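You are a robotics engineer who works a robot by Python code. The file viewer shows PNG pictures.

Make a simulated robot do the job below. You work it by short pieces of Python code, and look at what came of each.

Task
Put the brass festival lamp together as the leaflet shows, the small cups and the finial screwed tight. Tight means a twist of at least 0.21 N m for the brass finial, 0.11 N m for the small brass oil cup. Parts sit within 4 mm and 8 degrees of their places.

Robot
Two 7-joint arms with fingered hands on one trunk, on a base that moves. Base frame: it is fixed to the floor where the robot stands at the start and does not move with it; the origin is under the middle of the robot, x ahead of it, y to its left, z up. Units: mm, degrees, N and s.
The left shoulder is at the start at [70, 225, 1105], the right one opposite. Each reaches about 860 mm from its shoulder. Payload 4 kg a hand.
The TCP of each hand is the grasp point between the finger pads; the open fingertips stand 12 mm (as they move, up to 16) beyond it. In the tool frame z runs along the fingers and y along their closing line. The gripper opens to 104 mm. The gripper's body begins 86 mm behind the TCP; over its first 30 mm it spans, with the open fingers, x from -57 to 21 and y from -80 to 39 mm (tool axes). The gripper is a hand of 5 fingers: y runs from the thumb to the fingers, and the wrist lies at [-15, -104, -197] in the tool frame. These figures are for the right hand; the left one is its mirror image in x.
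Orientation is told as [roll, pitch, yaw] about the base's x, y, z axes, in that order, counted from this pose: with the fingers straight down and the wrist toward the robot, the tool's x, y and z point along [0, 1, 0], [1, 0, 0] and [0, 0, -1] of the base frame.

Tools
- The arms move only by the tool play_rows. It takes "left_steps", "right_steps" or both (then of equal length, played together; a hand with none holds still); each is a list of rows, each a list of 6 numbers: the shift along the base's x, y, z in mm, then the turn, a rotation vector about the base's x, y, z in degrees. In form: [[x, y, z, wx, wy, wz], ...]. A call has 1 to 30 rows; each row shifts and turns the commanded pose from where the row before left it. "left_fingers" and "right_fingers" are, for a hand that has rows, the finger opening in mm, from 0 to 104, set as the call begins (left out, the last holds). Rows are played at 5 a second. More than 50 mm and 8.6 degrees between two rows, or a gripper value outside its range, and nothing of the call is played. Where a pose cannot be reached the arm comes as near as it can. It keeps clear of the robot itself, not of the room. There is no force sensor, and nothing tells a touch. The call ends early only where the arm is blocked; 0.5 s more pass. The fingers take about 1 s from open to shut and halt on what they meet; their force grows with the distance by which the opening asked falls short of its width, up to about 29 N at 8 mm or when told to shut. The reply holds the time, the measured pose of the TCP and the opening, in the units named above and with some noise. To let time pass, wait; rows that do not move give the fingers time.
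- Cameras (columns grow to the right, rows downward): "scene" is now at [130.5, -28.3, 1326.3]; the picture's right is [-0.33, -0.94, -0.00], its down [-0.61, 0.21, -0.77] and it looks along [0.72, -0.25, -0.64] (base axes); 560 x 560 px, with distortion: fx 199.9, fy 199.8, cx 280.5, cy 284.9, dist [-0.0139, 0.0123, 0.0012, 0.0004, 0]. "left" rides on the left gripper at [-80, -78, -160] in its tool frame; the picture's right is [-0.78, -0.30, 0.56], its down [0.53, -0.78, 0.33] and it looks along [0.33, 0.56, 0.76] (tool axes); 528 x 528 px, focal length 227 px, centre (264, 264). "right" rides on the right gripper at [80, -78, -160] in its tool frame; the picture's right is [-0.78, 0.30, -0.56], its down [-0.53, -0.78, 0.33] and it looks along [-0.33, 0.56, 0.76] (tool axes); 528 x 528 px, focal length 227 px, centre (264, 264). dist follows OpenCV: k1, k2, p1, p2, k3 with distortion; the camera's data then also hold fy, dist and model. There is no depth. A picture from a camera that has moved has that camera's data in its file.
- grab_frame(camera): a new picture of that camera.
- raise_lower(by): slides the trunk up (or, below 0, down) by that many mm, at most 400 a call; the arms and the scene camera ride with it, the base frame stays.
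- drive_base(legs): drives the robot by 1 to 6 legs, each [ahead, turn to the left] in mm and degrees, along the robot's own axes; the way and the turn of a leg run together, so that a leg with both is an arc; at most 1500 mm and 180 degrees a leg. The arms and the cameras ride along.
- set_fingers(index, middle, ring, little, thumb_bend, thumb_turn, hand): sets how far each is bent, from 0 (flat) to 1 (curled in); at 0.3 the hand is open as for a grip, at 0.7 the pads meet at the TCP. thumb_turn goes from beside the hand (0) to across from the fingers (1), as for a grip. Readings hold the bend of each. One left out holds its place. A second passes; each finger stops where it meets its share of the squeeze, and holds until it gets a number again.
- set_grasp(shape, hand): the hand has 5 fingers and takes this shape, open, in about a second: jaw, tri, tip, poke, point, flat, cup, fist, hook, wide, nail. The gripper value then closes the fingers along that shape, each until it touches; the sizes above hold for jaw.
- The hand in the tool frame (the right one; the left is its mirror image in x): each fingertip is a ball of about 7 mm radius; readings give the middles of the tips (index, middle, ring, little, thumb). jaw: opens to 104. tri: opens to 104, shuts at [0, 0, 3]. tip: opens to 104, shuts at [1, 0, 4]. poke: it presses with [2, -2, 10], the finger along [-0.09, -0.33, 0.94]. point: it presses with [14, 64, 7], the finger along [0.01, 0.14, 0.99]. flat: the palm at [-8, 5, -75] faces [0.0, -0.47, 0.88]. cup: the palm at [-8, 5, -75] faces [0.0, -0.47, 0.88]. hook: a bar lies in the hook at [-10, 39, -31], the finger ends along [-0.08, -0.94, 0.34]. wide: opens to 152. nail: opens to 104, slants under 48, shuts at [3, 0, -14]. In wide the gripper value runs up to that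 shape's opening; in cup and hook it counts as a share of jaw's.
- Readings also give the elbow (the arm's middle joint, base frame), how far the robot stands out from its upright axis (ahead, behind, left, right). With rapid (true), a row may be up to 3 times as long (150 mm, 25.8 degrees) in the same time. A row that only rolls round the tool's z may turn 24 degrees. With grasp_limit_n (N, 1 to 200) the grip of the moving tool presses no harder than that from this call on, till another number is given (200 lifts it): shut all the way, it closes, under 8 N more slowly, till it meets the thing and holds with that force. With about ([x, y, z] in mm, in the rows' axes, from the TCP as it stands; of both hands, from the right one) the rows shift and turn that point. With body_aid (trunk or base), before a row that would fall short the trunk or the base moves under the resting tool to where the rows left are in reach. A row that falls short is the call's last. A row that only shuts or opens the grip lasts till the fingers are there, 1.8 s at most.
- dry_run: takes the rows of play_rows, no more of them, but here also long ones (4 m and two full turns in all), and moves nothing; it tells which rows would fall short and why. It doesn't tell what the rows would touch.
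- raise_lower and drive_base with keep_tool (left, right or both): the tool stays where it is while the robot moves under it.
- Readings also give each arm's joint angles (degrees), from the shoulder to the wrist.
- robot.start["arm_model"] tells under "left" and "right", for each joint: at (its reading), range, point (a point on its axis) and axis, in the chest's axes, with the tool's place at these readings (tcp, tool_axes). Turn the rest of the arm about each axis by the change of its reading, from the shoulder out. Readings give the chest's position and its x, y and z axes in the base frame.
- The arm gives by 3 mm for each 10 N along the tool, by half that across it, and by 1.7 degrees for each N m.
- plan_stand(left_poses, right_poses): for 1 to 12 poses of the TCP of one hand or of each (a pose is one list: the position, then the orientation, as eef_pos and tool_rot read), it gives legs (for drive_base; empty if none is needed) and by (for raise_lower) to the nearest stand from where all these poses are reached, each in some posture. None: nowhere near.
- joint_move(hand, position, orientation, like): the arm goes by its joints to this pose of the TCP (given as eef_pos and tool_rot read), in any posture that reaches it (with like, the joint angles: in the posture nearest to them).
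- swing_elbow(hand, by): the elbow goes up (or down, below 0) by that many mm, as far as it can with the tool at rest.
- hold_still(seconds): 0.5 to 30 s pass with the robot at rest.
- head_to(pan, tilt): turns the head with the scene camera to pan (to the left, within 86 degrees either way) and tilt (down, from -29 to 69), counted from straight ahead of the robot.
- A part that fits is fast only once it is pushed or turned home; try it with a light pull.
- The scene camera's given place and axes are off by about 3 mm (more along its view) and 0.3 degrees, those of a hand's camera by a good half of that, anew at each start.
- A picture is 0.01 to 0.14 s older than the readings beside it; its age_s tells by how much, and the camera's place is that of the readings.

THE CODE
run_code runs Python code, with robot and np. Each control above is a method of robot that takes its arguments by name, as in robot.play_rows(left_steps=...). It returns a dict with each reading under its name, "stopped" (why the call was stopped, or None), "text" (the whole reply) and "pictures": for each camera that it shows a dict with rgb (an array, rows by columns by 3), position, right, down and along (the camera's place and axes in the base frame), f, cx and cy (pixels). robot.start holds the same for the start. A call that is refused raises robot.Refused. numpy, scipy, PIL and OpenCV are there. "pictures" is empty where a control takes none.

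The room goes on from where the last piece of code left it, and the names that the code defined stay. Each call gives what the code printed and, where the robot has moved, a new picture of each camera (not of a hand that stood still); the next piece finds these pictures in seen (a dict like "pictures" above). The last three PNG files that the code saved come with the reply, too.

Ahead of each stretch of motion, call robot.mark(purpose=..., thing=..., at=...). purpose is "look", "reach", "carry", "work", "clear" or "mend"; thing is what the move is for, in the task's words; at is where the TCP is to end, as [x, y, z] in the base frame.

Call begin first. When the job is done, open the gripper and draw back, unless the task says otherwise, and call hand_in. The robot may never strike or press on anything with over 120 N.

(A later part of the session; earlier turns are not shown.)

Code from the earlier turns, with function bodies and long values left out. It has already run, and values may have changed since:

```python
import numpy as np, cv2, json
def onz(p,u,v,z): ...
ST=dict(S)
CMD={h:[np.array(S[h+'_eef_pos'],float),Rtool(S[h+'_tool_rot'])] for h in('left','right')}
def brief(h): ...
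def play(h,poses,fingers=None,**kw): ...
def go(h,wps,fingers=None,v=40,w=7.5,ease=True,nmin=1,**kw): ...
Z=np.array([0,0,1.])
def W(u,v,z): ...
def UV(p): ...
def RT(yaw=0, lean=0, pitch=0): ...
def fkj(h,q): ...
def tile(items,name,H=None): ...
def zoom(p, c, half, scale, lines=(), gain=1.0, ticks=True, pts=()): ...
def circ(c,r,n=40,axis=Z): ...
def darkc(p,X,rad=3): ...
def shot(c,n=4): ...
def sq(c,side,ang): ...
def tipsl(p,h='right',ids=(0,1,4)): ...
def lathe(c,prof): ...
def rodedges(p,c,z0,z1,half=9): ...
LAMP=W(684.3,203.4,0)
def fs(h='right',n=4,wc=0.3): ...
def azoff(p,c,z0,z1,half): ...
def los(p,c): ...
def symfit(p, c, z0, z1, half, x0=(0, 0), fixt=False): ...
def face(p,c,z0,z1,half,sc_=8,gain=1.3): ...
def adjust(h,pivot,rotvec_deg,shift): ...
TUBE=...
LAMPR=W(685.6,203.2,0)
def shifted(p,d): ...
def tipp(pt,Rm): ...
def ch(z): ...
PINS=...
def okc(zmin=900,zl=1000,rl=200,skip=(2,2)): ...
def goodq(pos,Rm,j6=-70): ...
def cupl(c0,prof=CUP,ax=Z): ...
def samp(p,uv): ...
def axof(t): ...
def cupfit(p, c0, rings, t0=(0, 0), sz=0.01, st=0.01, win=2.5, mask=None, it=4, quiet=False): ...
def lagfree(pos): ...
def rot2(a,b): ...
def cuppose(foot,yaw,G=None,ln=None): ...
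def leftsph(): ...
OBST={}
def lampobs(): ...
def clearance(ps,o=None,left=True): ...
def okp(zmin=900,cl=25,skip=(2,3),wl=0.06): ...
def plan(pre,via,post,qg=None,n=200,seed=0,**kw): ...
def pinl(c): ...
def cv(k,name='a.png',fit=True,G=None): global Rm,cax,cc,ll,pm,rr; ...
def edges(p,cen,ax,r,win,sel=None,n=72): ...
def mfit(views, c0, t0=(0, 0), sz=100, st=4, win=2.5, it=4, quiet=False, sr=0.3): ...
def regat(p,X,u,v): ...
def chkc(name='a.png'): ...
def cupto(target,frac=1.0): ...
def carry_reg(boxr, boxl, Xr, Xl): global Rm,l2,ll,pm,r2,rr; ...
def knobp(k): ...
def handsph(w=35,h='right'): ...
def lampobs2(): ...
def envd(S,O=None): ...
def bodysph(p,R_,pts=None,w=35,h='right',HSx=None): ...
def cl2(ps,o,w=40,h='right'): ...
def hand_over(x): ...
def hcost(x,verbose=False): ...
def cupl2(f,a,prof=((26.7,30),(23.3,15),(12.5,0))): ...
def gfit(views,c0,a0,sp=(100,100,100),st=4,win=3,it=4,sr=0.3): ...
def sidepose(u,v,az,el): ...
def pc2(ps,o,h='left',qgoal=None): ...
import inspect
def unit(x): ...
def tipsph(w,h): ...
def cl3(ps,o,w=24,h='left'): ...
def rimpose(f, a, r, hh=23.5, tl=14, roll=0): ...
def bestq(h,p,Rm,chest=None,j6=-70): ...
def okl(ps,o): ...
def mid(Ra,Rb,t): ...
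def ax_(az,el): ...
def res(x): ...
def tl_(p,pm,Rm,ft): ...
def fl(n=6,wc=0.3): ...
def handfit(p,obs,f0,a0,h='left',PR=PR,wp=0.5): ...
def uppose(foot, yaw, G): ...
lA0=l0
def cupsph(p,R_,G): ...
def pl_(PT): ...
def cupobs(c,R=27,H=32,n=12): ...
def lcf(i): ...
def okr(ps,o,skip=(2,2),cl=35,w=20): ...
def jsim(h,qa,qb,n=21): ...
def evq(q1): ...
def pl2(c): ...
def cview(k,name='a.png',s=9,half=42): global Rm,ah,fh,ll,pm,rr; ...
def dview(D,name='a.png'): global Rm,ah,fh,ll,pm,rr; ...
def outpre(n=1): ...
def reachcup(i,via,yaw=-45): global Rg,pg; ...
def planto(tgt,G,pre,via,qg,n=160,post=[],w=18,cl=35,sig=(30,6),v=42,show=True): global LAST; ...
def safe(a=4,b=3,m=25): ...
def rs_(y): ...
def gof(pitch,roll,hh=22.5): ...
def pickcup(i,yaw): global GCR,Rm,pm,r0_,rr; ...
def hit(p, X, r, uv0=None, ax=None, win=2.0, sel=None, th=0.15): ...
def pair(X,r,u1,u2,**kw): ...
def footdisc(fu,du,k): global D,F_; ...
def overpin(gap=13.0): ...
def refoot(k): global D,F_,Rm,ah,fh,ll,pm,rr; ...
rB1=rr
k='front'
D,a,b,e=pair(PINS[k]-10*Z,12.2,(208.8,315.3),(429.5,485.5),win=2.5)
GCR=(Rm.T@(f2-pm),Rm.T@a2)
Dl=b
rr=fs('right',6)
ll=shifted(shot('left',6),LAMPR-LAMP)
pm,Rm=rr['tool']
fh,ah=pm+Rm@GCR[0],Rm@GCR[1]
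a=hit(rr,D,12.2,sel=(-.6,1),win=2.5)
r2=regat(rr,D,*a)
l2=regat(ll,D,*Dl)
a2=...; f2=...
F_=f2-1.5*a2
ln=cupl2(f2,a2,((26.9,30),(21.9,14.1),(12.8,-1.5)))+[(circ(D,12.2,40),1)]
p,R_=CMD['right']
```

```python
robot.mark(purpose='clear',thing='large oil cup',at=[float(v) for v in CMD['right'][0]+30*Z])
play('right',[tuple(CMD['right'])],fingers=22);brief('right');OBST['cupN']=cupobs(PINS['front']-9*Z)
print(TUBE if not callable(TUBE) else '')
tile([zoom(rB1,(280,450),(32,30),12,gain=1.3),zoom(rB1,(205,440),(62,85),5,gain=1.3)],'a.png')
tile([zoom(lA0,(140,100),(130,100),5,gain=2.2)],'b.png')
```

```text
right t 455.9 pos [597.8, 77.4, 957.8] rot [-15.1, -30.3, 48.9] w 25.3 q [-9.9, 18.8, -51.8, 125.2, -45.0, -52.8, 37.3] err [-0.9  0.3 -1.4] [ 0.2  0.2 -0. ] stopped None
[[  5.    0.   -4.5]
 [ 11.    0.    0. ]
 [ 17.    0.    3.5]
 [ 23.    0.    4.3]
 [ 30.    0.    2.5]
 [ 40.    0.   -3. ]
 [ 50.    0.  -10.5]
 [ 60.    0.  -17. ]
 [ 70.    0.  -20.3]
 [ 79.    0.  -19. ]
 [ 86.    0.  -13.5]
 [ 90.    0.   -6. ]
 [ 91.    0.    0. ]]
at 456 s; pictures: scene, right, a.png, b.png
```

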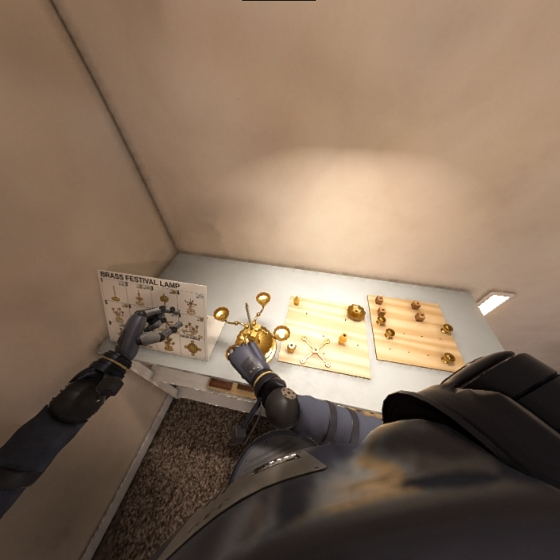

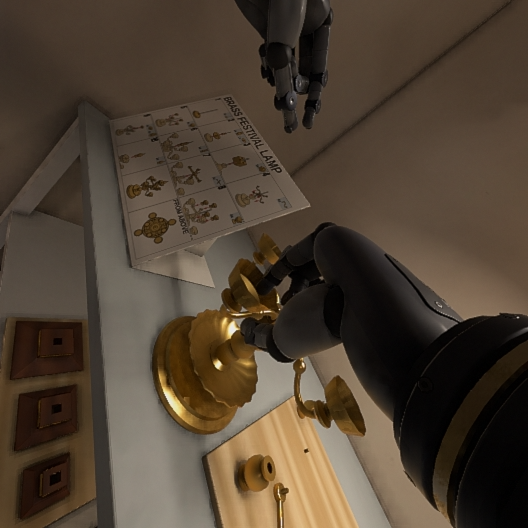

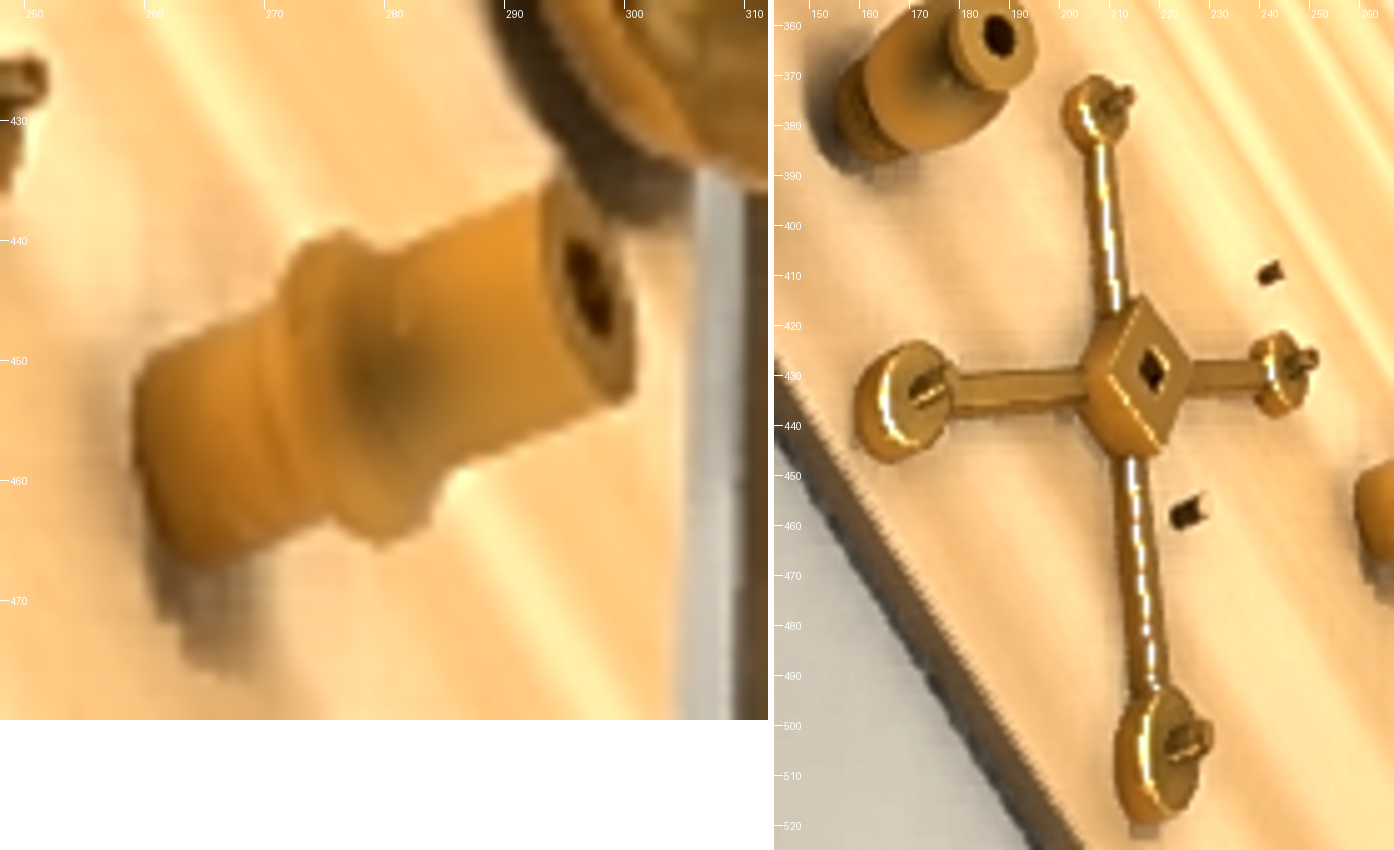

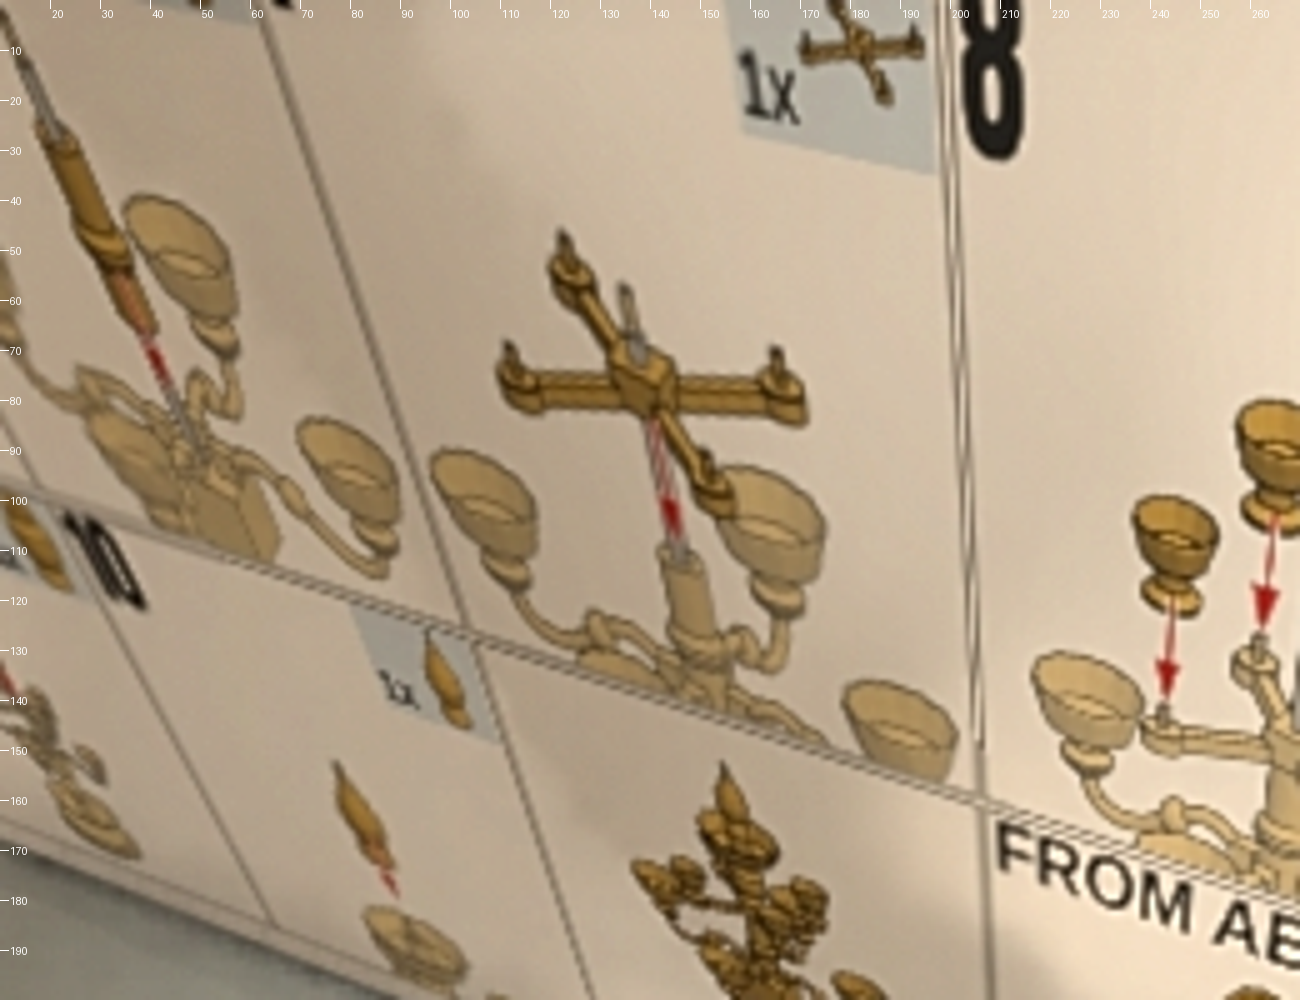

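```python
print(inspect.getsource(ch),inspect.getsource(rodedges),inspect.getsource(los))
T7=fkj('right',np.array(ST['right_joint angles']));print('J7 axis in tool',T7[1].T@T7[3][3:,6]/200,'wrist',T7[1].T@(T7[2][6]-T7[0]))
TU=W(763.1,-129.3,851.8)
for tz in(1332,1390,1445):
    C_=ch(tz)
    for name,pt,yaws in(('pick',TU-9*Z,(-10,15,40)),('hover',LAMPR*[1,1,0]+1135*Z,(45,60,82)),('seat',LAMPR*[1,1,0]+975*Z,(45,60,82))):
        for yaw in yaws:
            pz=tipp(pt,RT(yaw,27));x_=bestq('right',*pz,chest=C_);print(tz,name,yaw,x_ and (x_[0].round(),x_[1][3].round(),cl3([pz],[x_],22,'right').T[0][:2]))
```

```text
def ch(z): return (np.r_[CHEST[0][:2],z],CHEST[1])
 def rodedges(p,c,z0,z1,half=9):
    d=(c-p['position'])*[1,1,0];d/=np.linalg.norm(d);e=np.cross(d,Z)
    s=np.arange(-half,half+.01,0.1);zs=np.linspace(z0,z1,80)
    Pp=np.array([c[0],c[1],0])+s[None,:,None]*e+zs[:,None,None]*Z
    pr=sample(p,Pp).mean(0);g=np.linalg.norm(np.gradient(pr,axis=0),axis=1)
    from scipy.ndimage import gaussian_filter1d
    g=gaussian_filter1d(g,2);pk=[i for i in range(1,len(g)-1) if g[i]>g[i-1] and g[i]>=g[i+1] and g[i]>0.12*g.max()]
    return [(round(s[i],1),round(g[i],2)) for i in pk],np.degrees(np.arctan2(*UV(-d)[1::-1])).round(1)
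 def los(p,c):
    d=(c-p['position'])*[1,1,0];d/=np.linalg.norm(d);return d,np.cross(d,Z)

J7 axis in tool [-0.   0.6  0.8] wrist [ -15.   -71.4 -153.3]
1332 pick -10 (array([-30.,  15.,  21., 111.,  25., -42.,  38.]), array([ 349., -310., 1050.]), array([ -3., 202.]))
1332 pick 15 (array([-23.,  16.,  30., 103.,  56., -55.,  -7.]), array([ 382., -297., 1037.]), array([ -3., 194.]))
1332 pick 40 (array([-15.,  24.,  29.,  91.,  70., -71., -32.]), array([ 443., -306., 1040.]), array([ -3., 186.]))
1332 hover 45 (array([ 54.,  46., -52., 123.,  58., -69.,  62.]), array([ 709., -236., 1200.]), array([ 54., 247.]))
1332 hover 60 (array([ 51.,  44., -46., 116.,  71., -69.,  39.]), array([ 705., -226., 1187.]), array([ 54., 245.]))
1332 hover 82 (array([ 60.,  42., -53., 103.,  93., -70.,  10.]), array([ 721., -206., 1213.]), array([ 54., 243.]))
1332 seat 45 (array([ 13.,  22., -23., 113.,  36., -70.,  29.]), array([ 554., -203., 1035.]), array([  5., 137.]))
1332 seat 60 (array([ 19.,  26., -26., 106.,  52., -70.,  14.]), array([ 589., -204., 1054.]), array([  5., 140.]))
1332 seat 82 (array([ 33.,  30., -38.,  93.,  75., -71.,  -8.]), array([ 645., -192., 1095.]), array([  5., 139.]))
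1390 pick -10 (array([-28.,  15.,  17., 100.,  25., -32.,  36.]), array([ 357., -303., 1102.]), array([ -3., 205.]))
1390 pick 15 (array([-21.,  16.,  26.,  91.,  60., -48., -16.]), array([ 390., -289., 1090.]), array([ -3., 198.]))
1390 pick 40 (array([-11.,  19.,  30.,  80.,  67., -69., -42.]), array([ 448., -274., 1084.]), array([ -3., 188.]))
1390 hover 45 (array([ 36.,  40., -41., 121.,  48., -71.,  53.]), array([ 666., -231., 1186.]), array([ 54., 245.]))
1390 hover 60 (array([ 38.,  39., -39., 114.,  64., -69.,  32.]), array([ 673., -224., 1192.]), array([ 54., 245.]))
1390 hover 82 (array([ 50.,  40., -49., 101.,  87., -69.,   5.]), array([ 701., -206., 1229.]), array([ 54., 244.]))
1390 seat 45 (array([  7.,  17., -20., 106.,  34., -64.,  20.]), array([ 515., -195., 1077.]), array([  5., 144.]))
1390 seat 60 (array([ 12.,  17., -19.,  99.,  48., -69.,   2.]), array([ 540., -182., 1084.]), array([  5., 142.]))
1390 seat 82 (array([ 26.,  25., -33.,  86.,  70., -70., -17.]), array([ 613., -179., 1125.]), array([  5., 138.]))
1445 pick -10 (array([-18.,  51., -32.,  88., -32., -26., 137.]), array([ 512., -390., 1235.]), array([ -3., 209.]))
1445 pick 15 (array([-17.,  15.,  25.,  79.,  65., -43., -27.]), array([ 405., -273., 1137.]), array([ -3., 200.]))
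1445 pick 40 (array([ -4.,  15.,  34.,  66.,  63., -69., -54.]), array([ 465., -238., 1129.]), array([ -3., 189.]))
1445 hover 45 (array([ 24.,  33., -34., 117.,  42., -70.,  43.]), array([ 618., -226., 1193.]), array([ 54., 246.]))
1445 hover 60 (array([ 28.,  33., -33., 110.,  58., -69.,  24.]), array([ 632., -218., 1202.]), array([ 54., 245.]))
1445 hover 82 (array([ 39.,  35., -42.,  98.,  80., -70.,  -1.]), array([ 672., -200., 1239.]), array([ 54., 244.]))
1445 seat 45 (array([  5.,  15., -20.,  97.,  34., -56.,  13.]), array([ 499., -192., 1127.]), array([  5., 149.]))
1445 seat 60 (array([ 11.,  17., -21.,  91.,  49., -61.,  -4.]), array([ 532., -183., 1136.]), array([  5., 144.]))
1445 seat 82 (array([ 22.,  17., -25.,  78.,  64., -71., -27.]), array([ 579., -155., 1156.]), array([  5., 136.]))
at 456 s; pictures: none, as the robot has not moved
```

```python
Rg=RT(15,27);pg=tipp(TU-9*Z,Rg)[0];ph_=pg-40*Rg[:,2]
ps=planto((ph_,Rg),None,outpre(),[(W(600,90,1020),mid(CMD['right'][1],Rg,.35)),(W(700,-70,960),mid(CMD['right'][1],Rg,.75))],bestq('right',ph_,Rg)[0],w=44,cl=40)
if safe(4,2):
    robot.mark(purpose='reach',thing='tube spacer',at=[float(v) for v in pg])
    play('right',ps[:4]);play('right',ps[4:],fingers=44);brief('right');rr=fs('right',6);ll=shifted(shot('left',6),LAMPR-LAMP)
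    tile([zoom(rr,TU-20*Z,(45,45),9,gain=1.2,lines=lathe(TU,((11,851.8),(5.3,851.8),(15,822),(11,792)))+tipsl(rr,ids=(0,4))),zoom(ll,(405,400),(125,125),3.2,gain=1.3)],'a.png')
```

```text
cost 163.9 rows 16
[569. 196. 964.] [-15. -30.  49.] [-10.  19. -52. 126. -45. -54.  37.] [ 432. -254. 1018.] 0.0
[563. 185. 989.] [-15. -30.  49.] [-11.  20. -53. 132. -43. -57.  33.] [ 431. -259. 1019.] 0.0
[ 610.  151. 1021.] [-11. -19.  45.] [ -2.  23. -42. 141. -16. -76.  23.] [ 486. -246. 1022.] 0.0
[ 676.  109. 1046.] [-5. -5. 41.] [ 12.  25. -24. 138.  16. -95.  18.] [ 556. -223. 1040.] 0.1
[ 715.   35. 1045.] [ 2.  7. 32.] [  10.   31.   -7.  133.   34. -103.   20.] [ 567. -254. 1055.] 0.0
[ 747.  -34. 1028.] [ 9. 14. 24.] [   4.   34.    8.  126.   44. -103.   18.] [ 553. -288. 1062.] 0.0
[756. -85. 962.] [16.  7. 15.] [-15.  27.  23. 122.  45. -83.  10.] [ 457. -315. 1047.] 0.2
[ 766. -136.  897.] [25.  1.  6.] [-23.  19.  33. 111.  54. -65.  -2.] [ 394. -308. 1041.] 0.1
[ 768. -149.  881.] [27.  0.  3.] [-24.  17.  35. 107.  57. -61.  -5.] [ 385. -304. 1040.] 0.0
[[  3.  12.  27.  46.  51.  28.  40.  73.  84. 109. 128. 143. 108.  71.  39.  29.]
 [204. 210. 223. 228. 221. 217. 219. 233. 250. 263. 276. 283. 272. 250. 232. 226.]]
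safe
right t 460.7 pos [720.1, -304.0, 883.1] rot [27.1, 0.0, 3.1] w 43.3 q [-27.9, 23.4, 30.4, 107.0, 60.2, -54.7, -0.8] err [-1.6 -1.   2.4] [ 0.1  0.  -0.1] stopped None
at 461 s; pictures: scene, right, a.png
```

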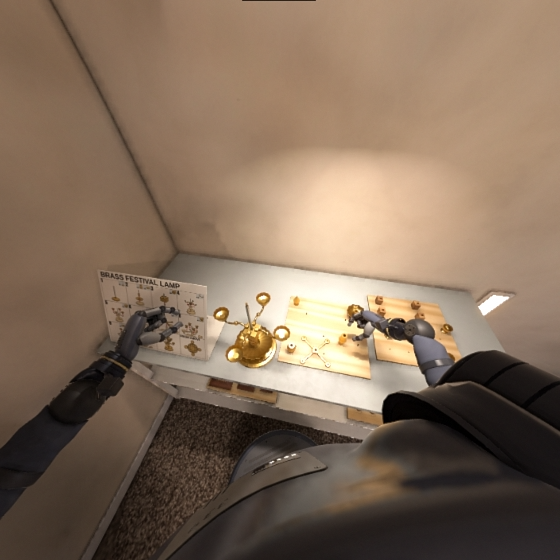

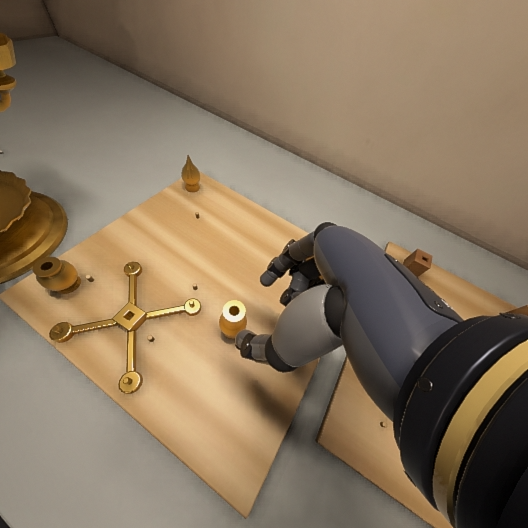

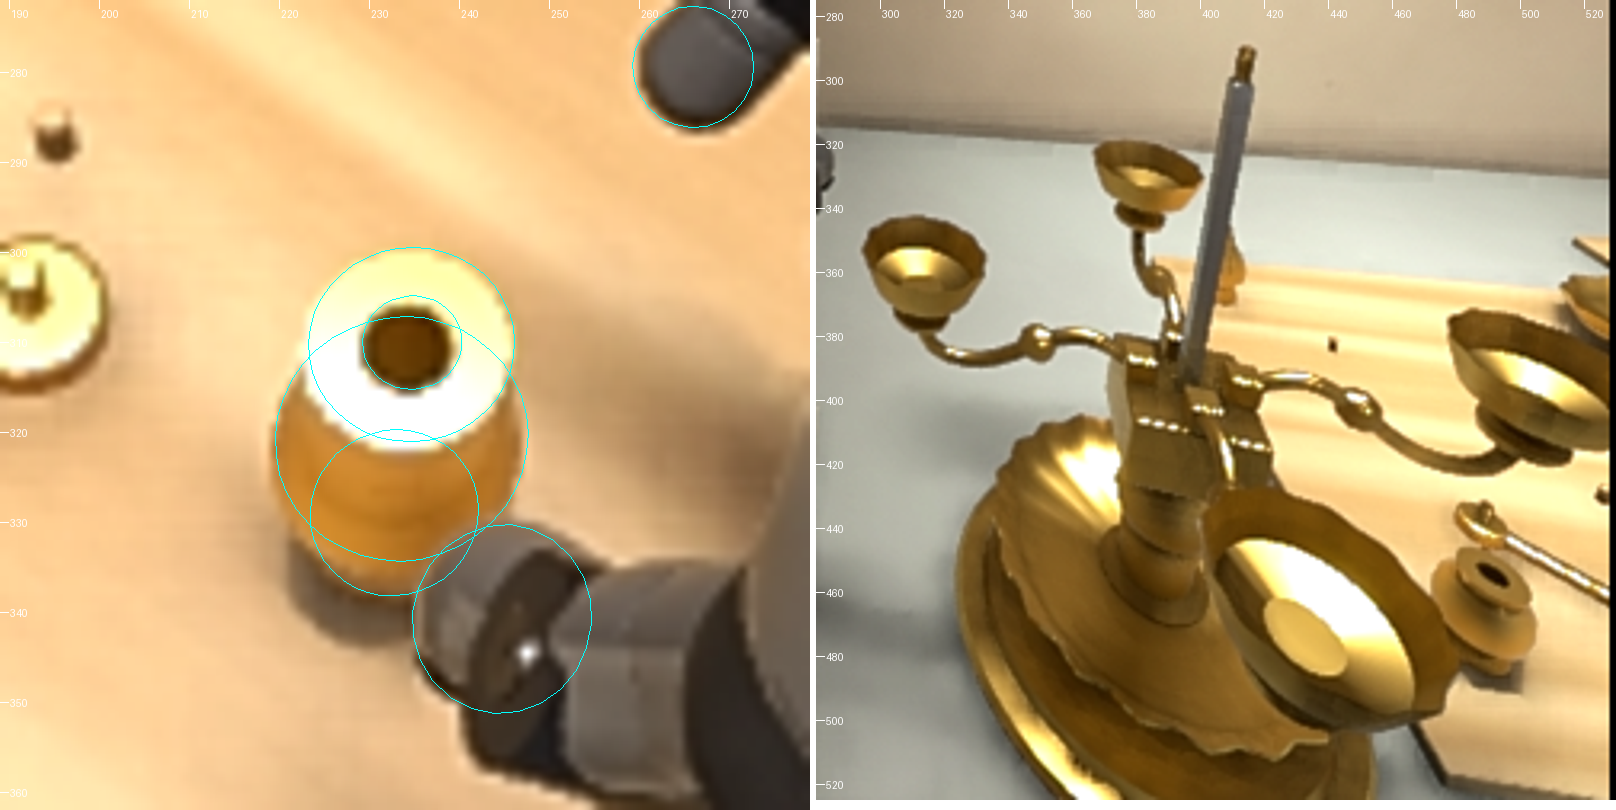

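```python
rX=rr;TU=onz(rr,*darkc(rr,TU,5),851.8);print(UV(TU))
pg=tipp(TU-9*Z,Rg)[0]
go('right',[(pg-12*Rg[:,2],Rg,20),(pg,Rg,9)],v=20)
play('right',[tuple(CMD['right'])],fingers=0,grasp_limit_n=11);brief('right');r0_=fs('right',4)
robot.mark(purpose='carry',thing='tube spacer',at=[float(v) for v in pg+30*Z])
go('right',[(pg+30*Z,Rg)],v=12);rr=fs('right',6);pm,Rm=rr['tool'];print(np.round(ST['right_fingertips'],1)[[0,4]].tolist())
c0=r0_['tool'][1].T@(TU-r0_['tool'][0]);print('planned top in tool',c0)
top=pm+Rm@c0;prof=((11,0),(5.3,0),(15,-30),(11,-60))
tile([zoom(r0_,TU-10*Z,(35,35),11,gain=1.1,lines=[circ(TU+h_*Z,r_) for r_,h_ in prof]),zoom(rr,top-10*Z,(35,35),11,gain=1.1,lines=[circ(top+h_*Z,r_) for r_,h_ in prof])],'a.png')
```

```text
[ 762.3 -129.5  851.8]
right t 462.2 pos [720.1, -284.9, 845.5] rot [27.1, 0.0, 3.1] w 43.3 q [-26.0, 20.6, 26.2, 102.8, 57.6, -50.5, -3.3] err [0.3 0.  0.4] [ 0.1  0.  -0.1] stopped None
right t 464.3 pos [720.1, -284.9, 845.3] rot [27.1, 0.0, 3.1] w 19.6 q [-26.0, 20.6, 26.1, 102.8, 57.6, -50.4, -3.3] err [0.3 0.  0.2] [ 0.1  0.  -0.1] stopped None
right t 465.4 pos [720.3, -284.6, 873.6] rot [27.1, 0.0, 3.1] w 19.2 q [-27.0, 21.9, 28.0, 107.9, 56.7, -53.9, 1.2] err [ 0.5  0.3 -1.5] [ 0.1  0.  -0.1] stopped None
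[[0.2, 15.6, 3.8], [-0.6, -14.8, 2.2]]
planned top in tool [ 5.3 -0.5 -5. ]
at 465 s; pictures: scene, right, a.png
```

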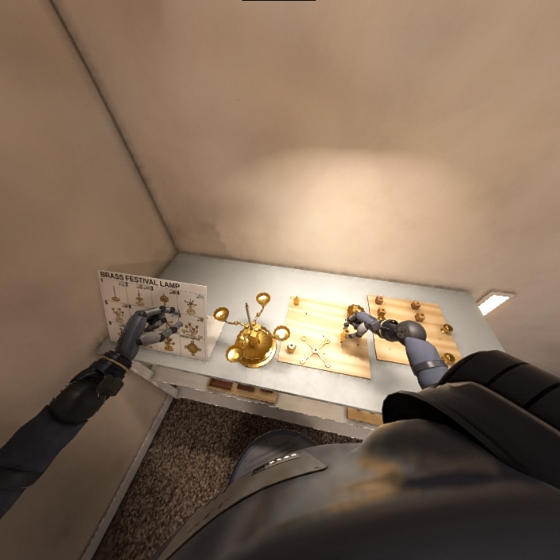

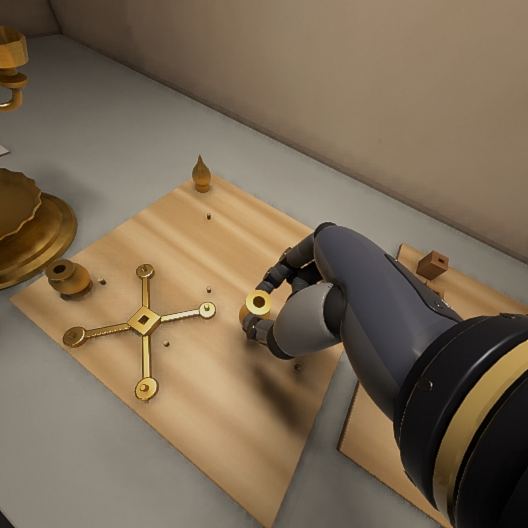

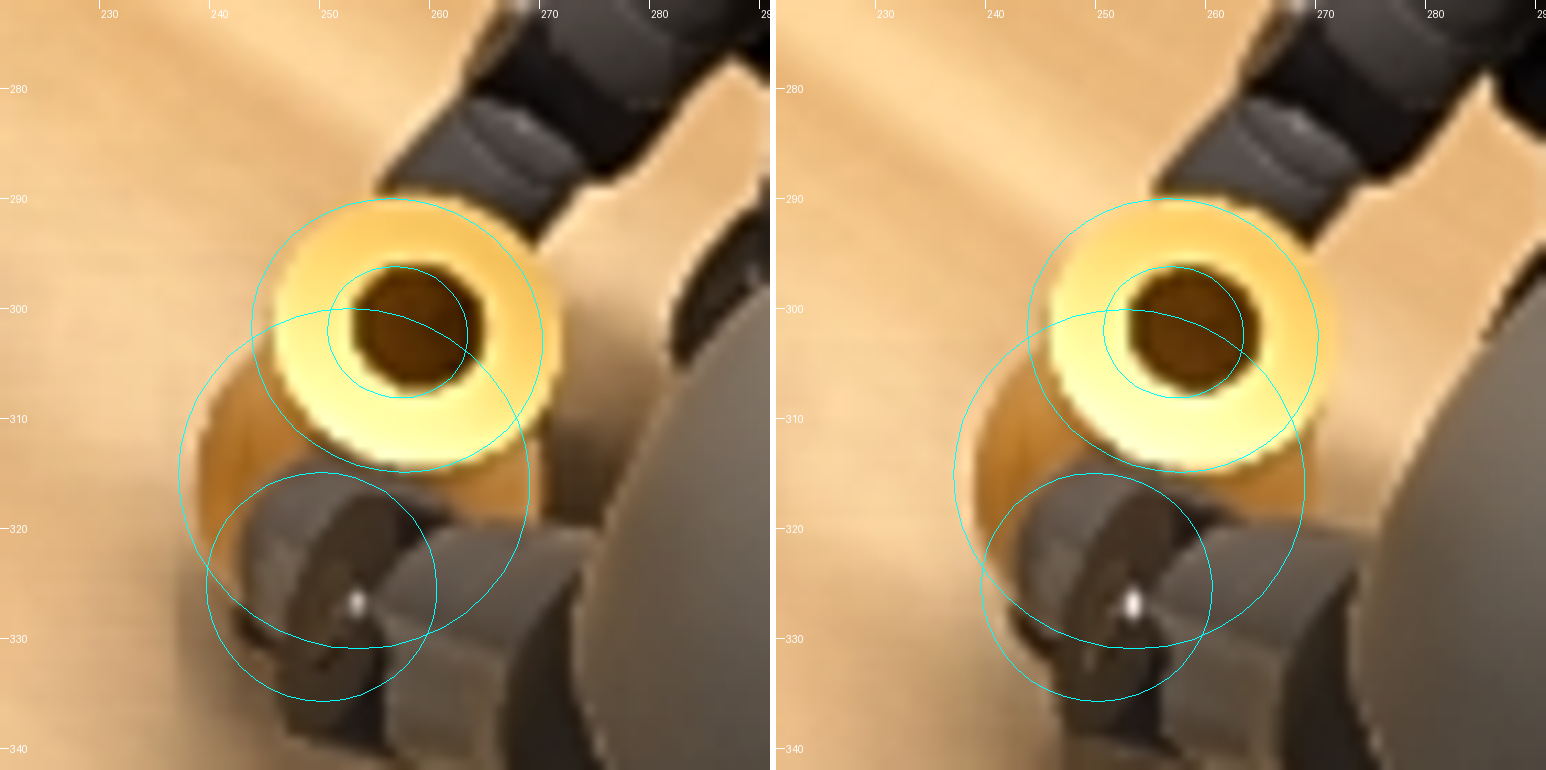

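```python
rX2=rr;OBST['board']=OBST['board'][3:]
u_,v_=darkc(rr,top+Rm@np.array([-1.4,0,0]),7);top=onz(rr,u_,v_,top[2]);c0=Rm.T@(top-pm);print(u_,v_,c0)
GTU=(c0+Rm.T@(-60*Z),Rm.T@Z)
RODT=LAMPR*[1,1,0]+1075.5*Z
tgt=uppose(RODT+10*Z,60,GTU)
ps=planto(tgt,GTU,[],[uppose(W(750,-70,930),25,GTU),uppose(W(715,90,1080),45,GTU)],bestq('right',*tgt)[0],post=[uppose(RODT+W(5,-25,22),57,GTU)],v=40)
if safe(1,1):
    robot.mark(purpose='carry',thing='tube spacer',at=[float(v) for v in tgt[0]])
    play('right',ps);brief('right');rr=fs('right',6);ll=shifted(shot('left',6),LAMPR-LAMP);pm,Rm=rr['tool'];fh,ah=pm+Rm@GTU[0],Rm@GTU[1];print(UV(fh-RODT),UV(ah)*57.3)
    ln=[circ(fh+(60+h_)*ah,r_,40,ah) for r_,h_ in prof]+[(circ(RODT,2.5),1),(sq(RODT-14*Z,7,-8.2),1)]
    tile([zoom(rr,fh+20*Z,(40,40),9,gain=1.2,lines=ln),face(ll,RODT,1045,1150,30,7)],'a.png')
    print('tube',symfit(ll,RODT,1088,1130,20),'rod',symfit(ll,RODT,1035,1060,9,fixt=True),'tip',symfit(ll,RODT,1064,1074,7,fixt=True))
```

```text
259.09254025243473 301.88122691459955 [ 4.1  0.2 -5.7]
cost 100.4 rows 13
[ 756. -123.  891.] [27.  0.  7.] [-28.  24.  28. 110.  59. -56.   0.] [ 392. -338. 1061.] 0.0
[727. -88. 955.] [27.  1. 23.] [-27.  32.  27. 119.  68. -67.  -1.] [ 425. -364. 1080.] 0.0
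[ 710.  -44. 1014.] [28.  1. 34.] [-20.  39.  22. 125.  73. -75.   5.] [ 479. -369. 1091.] 0.0
[ 707.   12. 1068.] [27.  2. 40.] [ -3.  45.  10. 127.  73. -80.  16.] [ 552. -346. 1101.] 0.0
[ 702.   78. 1108.] [27.  1. 43.] [ 16.  43.  -5. 126.  70. -84.  26.] [ 612. -294. 1106.] 0.0
[ 694.  150. 1139.] [27.  0. 45.] [ 31.  35. -18. 122.  65. -88.  32.] [ 652. -221. 1109.] 0.0
[ 686.  202. 1139.] [27. -0. 48.] [ 38.  28. -25. 116.  61. -88.  31.] [ 662. -172. 1111.] 0.0
[ 686.  202. 1139.] [27. -0. 48.] [ 38.  28. -25. 116.  61. -88.  31.] [ 662. -172. 1111.] 0.0
[[ 79. 103. 134. 131. 114. 106. 110. 122. 106.  81.  66.  63.  55.]
 [256. 280. 304. 320. 314. 310. 310. 308. 295. 279. 260. 239. 226.]]
safe
right t 468.5 pos [714.5, 59.8, 1138.3] rot [27.3, 0.2, 48.2] w 18.6 q [37.5, 26.8, -24.0, 115.6, 60.6, -88.8, 30.8] err [ 1.2  2.  -0.3] [ 0.   0.4 -0. ] stopped None
[ 0.2  1.  10.1] [ 0.3  0.1 57.3]
tube ([-2.31, -0.62], np.float64(0.0068)) rod ([-0.61, -0.53], np.float64(0.0096)) tip ([5.5, -2.5], np.float64(0.0))
at 469 s; pictures: scene, right, a.png
```

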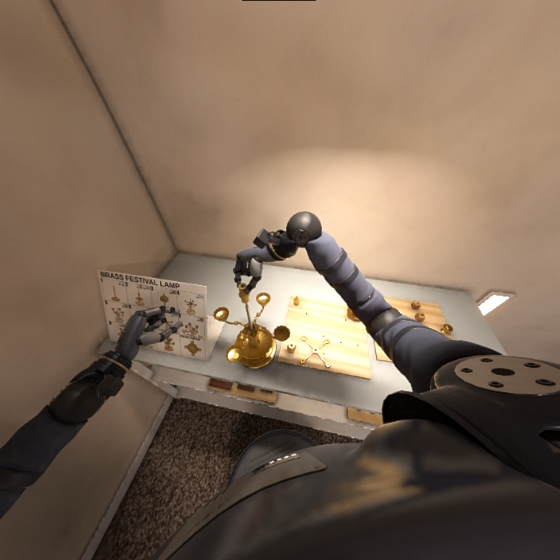

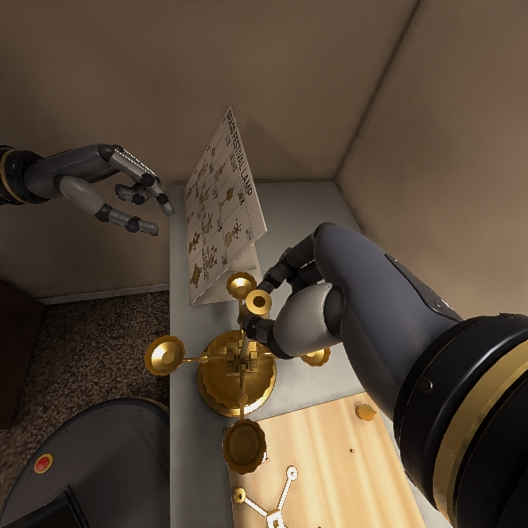

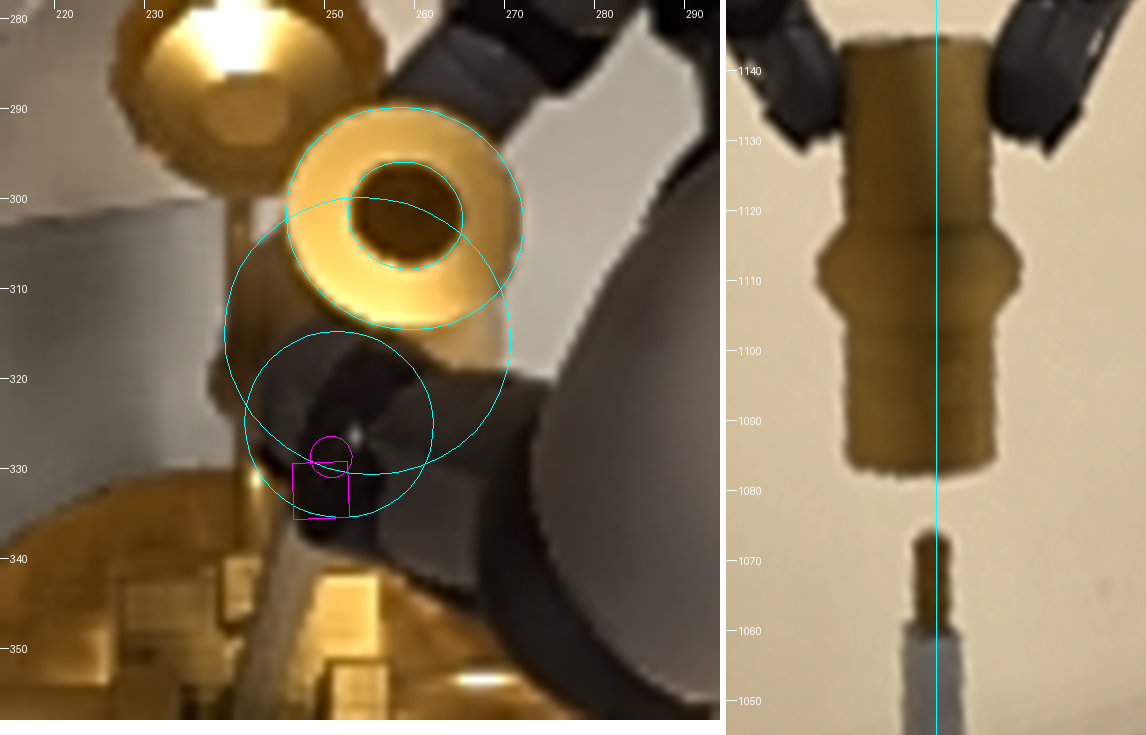

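```python
print(azoff(rr,RODT,960,1020,9))
ln=[circ(fh+(60+h_)*ah,r_,40,ah) for r_,h_ in ((11,0),(5.3,0),(14.7,-33))]+[(np.array([sq(RODT*[1,1,0]+z_*Z,7,-8.2)[i] for z_ in(924,1061)]),1) for i in range(4)]+[(sq(RODT*[1,1,0]+924*Z,7,-8.2),1)]
sc=shot('scene',6)
tile([zoom(rr,(250,328),(32,45),9,gain=1.7,lines=ln),face(sc,RODT,1020,1150,30,6)],'a.png');print('scene tube',symfit(sc,RODT,1088,1128,22),'rod',azoff(sc,RODT,1020,1058,12),UV(los(sc,RODT)[1]),UV(los(rr,RODT)[1]))
```

```text
[(-5.1, 4.19), (-2.8, 1.96), (-0.3, 1.09), (3.7, 4.87)]
scene tube ([-5.38, 11.34], np.float64(0.0675)) rod [(-5.9, 4.37), (0.8, 3.72)] [ 0.4 -0.9  0. ] [ 0.9 -0.5  0. ]
at 469 s; pictures: a.png
```

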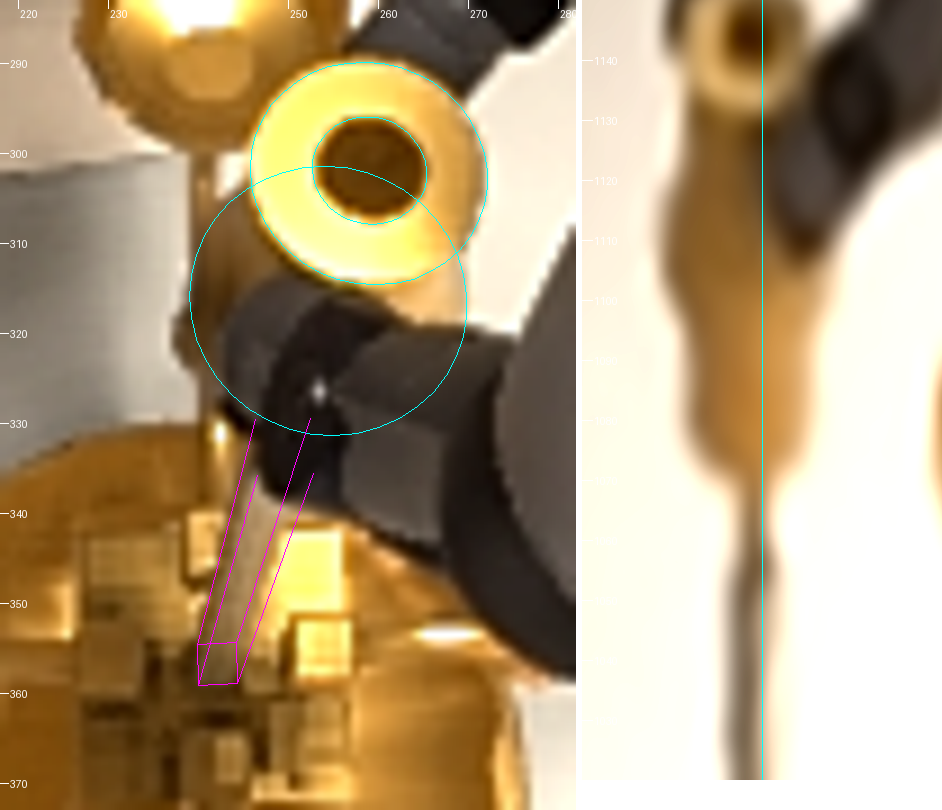

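```python
p,R_=CMD['right'];robot.mark(purpose='carry',thing='tube spacer',at=[float(v) for v in uppose(RODT*[1,1,0]+924*Z,60,GTU)[0]])
go('right',[(p+W(-0.7,-0.2,-17),R_)],v=5)
def rodchk(G,z0,z1,half,zr=(1030,1056)):
    global rr,ll,pm,Rm,fh,ah
    rr=fs('right',6);ll=shifted(shot('left',6),LAMPR-LAMP);pm,Rm=rr['tool'];fh,ah=pm+Rm@G[0],Rm@G[1];print('model',UV(fh-RODT),UV(ah)*57.3,np.round(ST['right_fingertips'],1)[[0,4]].tolist())
    print('part',symfit(ll,RODT,z0,z1,half),'rod',symfit(ll,RODT,*zr,9,fixt=True),'right cam rod',azoff(rr,RODT,960,1010,9))
rodchk(GTU,1071,1113,20)
tile([zoom(rr,fh+20*Z,(40,40),9,gain=1.2,lines=[circ(fh+(60+h_)*ah,r_,40,ah) for r_,h_ in ((11,0),(5.3,0),(14.7,-33))]),face(ll,RODT,1035,1140,30,7)],'a.png')
```

```text
right t 470.0 pos [712.7, 59.7, 1122.6] rot [27.3, 0.1, 48.1] w 18.6 q [35.0, 27.2, -24.2, 115.9, 59.6, -86.9, 29.7] err [0.1 1.9 1. ] [ 0.1  0.3 -0.1] stopped None
model [-0.7  0.2 -6.1] [ 0.2 -0.  57.3] [[0.6, 16.7, 4.3], [1.5, -14.6, 3.6]]
part ([-0.06, -1.38], np.float64(0.0026)) rod ([3.71, -1.43], np.float64(0.0061)) right cam rod [(-6.2, 0.83), (-4.8, 3.18), (-2.5, 1.32), (-0.0, 0.85), (3.9, 5.93)]
at 470 s; pictures: scene, right, a.png
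```

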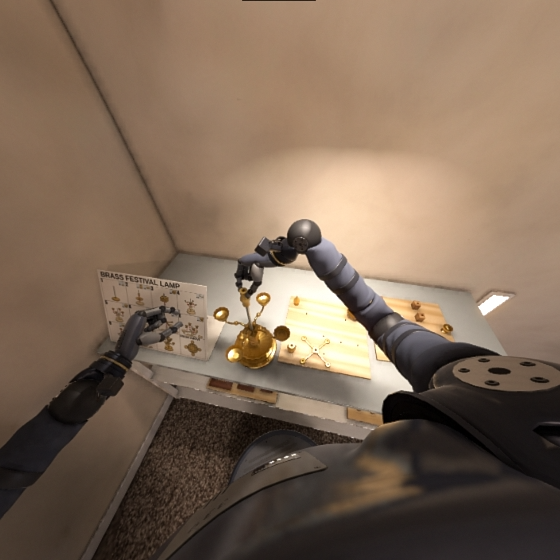

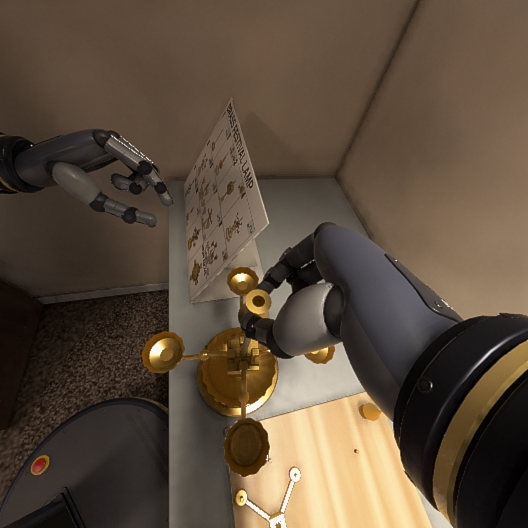

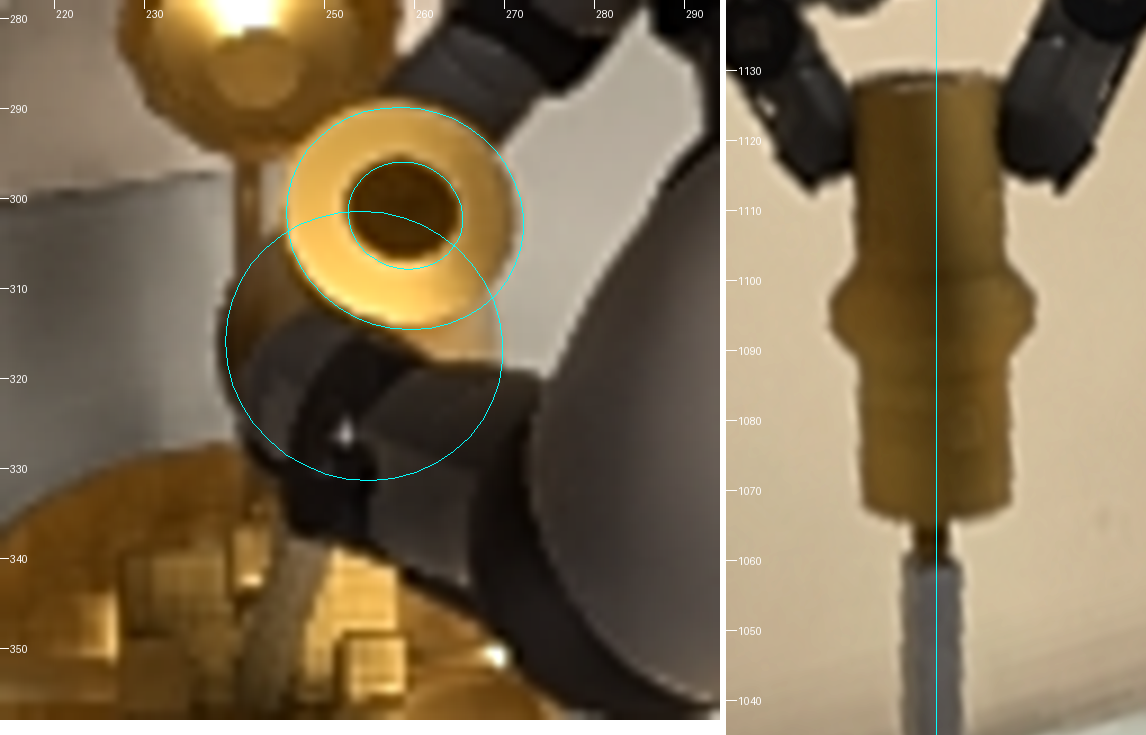

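```python
e_=los(ll,RODT)[1];tg=adjust('right',fh,1.2*np.cross(Z,e_),W(0.9,0.1,-3))
go('right',[tg,(tg[0]-14*Z,tg[1])],v=3.5)
rodchk(GTU,1055,1097,20,zr=(1020,1045))
tile([zoom(rr,fh+20*Z,(40,40),9,gain=1.2,lines=[circ(fh+(60+h_)*ah,r_,40,ah) for r_,h_ in ((11,0),(5.3,0),(14.7,-33))]),face(ll,RODT,1020,1125,30,7)],'a.png')
```

```text
right t 471.6 pos [713.3, 57.6, 1104.9] rot [27.1, -1.1, 48.1] w 18.9 q [32.0, 27.8, -24.3, 115.9, 58.3, -83.6, 27.4] err [0.5 0.7 0.3] [-0.   0.1 -0.1] stopped None
model [  0.6   0.5 -24. ] [-0.5 -1.  57.3] [[0.6, 16.7, 4.3], [1.5, -14.6, 3.6]]
part ([-1.07, -0.27], np.float64(0.0081)) rod ([-0.23, -1.64], np.float64(0.0436)) right cam rod [(-6.5, 0.6), (-5.3, 1.72), (-3.3, 1.42), (-0.9, 0.77), (1.1, 0.61), (3.4, 4.85), (5.3, 0.84), (8.4, 1.67)]
at 472 s; pictures: scene, right, a.png
```

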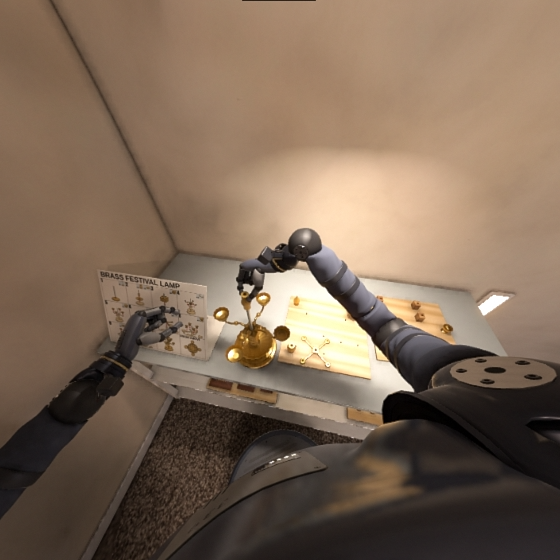

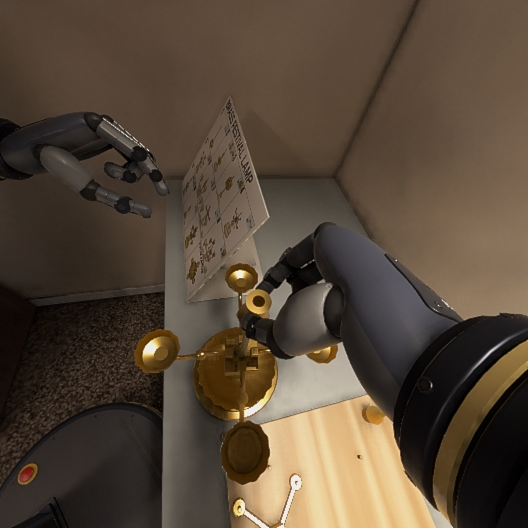

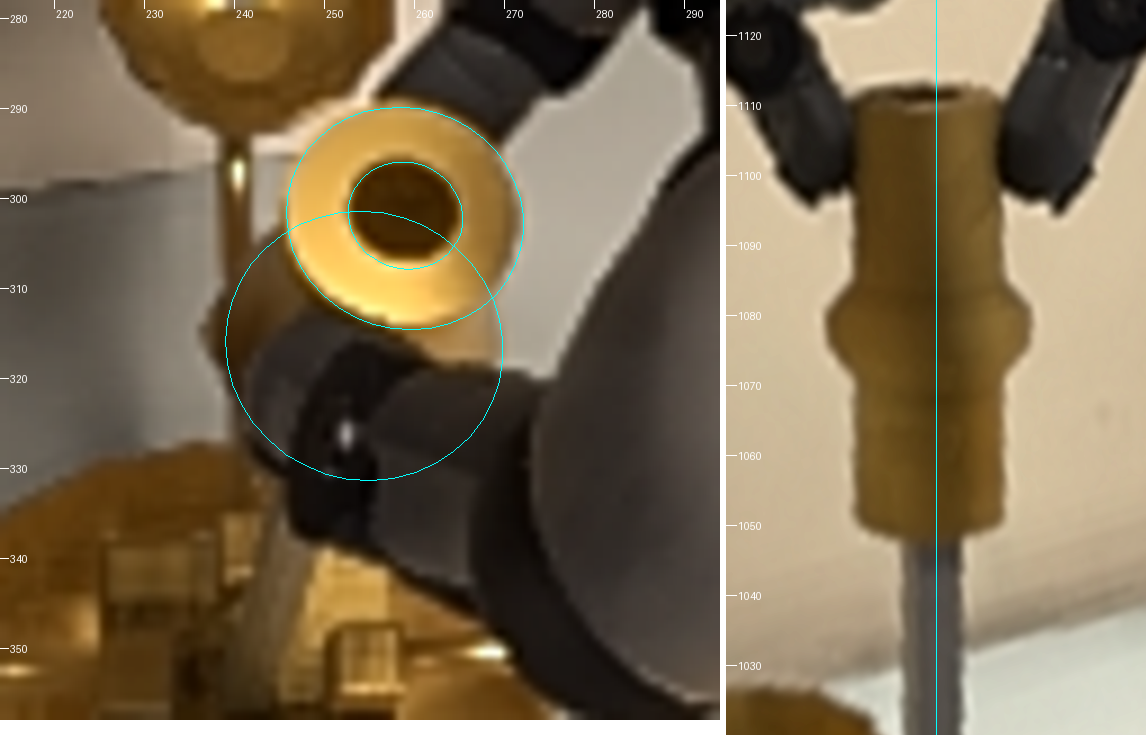

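```python
p,R_=CMD['right'];go('right',[(p+W(-0.5,-0.2,-105),R_,14),(p+W(-0.5,-0.2,-121),R_,6)])
rodchk(GTU,935,975,20,zr=(1020,1045))
tile([zoom(rr,fh+20*Z,(45,45),8,gain=1.2,lines=[circ(fh+(60+h_)*ah,r_,40,ah) for r_,h_ in ((11,0),(5.3,0),(14.7,-33))]),face(ll,RODT,895,1010,40,6.5)],'a.png')
```

```text
right t 474.5 pos [713.3, 56.8, 983.5] rot [27.0, -1.1, 48.1] w 18.2 q [19.3, 27.2, -27.0, 107.6, 52.8, -68.4, 15.5] err [ 1.1  0.  -0.1] [-0.1  0.1 -0.1] stopped None
model [   0.2   -0.2 -145.2] [-0.5 -1.  57.3] [[0.6, 16.7, 4.3], [0.5, -15.4, 3.2]]
part ([2.54, -10.45], np.float64(0.0934)) rod ([-2.52, 1.27], np.float64(0.0729)) right cam rod [(-8.0, 1.1), (-6.5, 1.48), (-4.6, 2.38), (-2.8, 0.51), (-0.2, 1.26), (0.8, 0.68), (2.0, 0.56), (5.1, 1.38), (6.4, 0.84)]
at 475 s; pictures: scene, right, a.png
```

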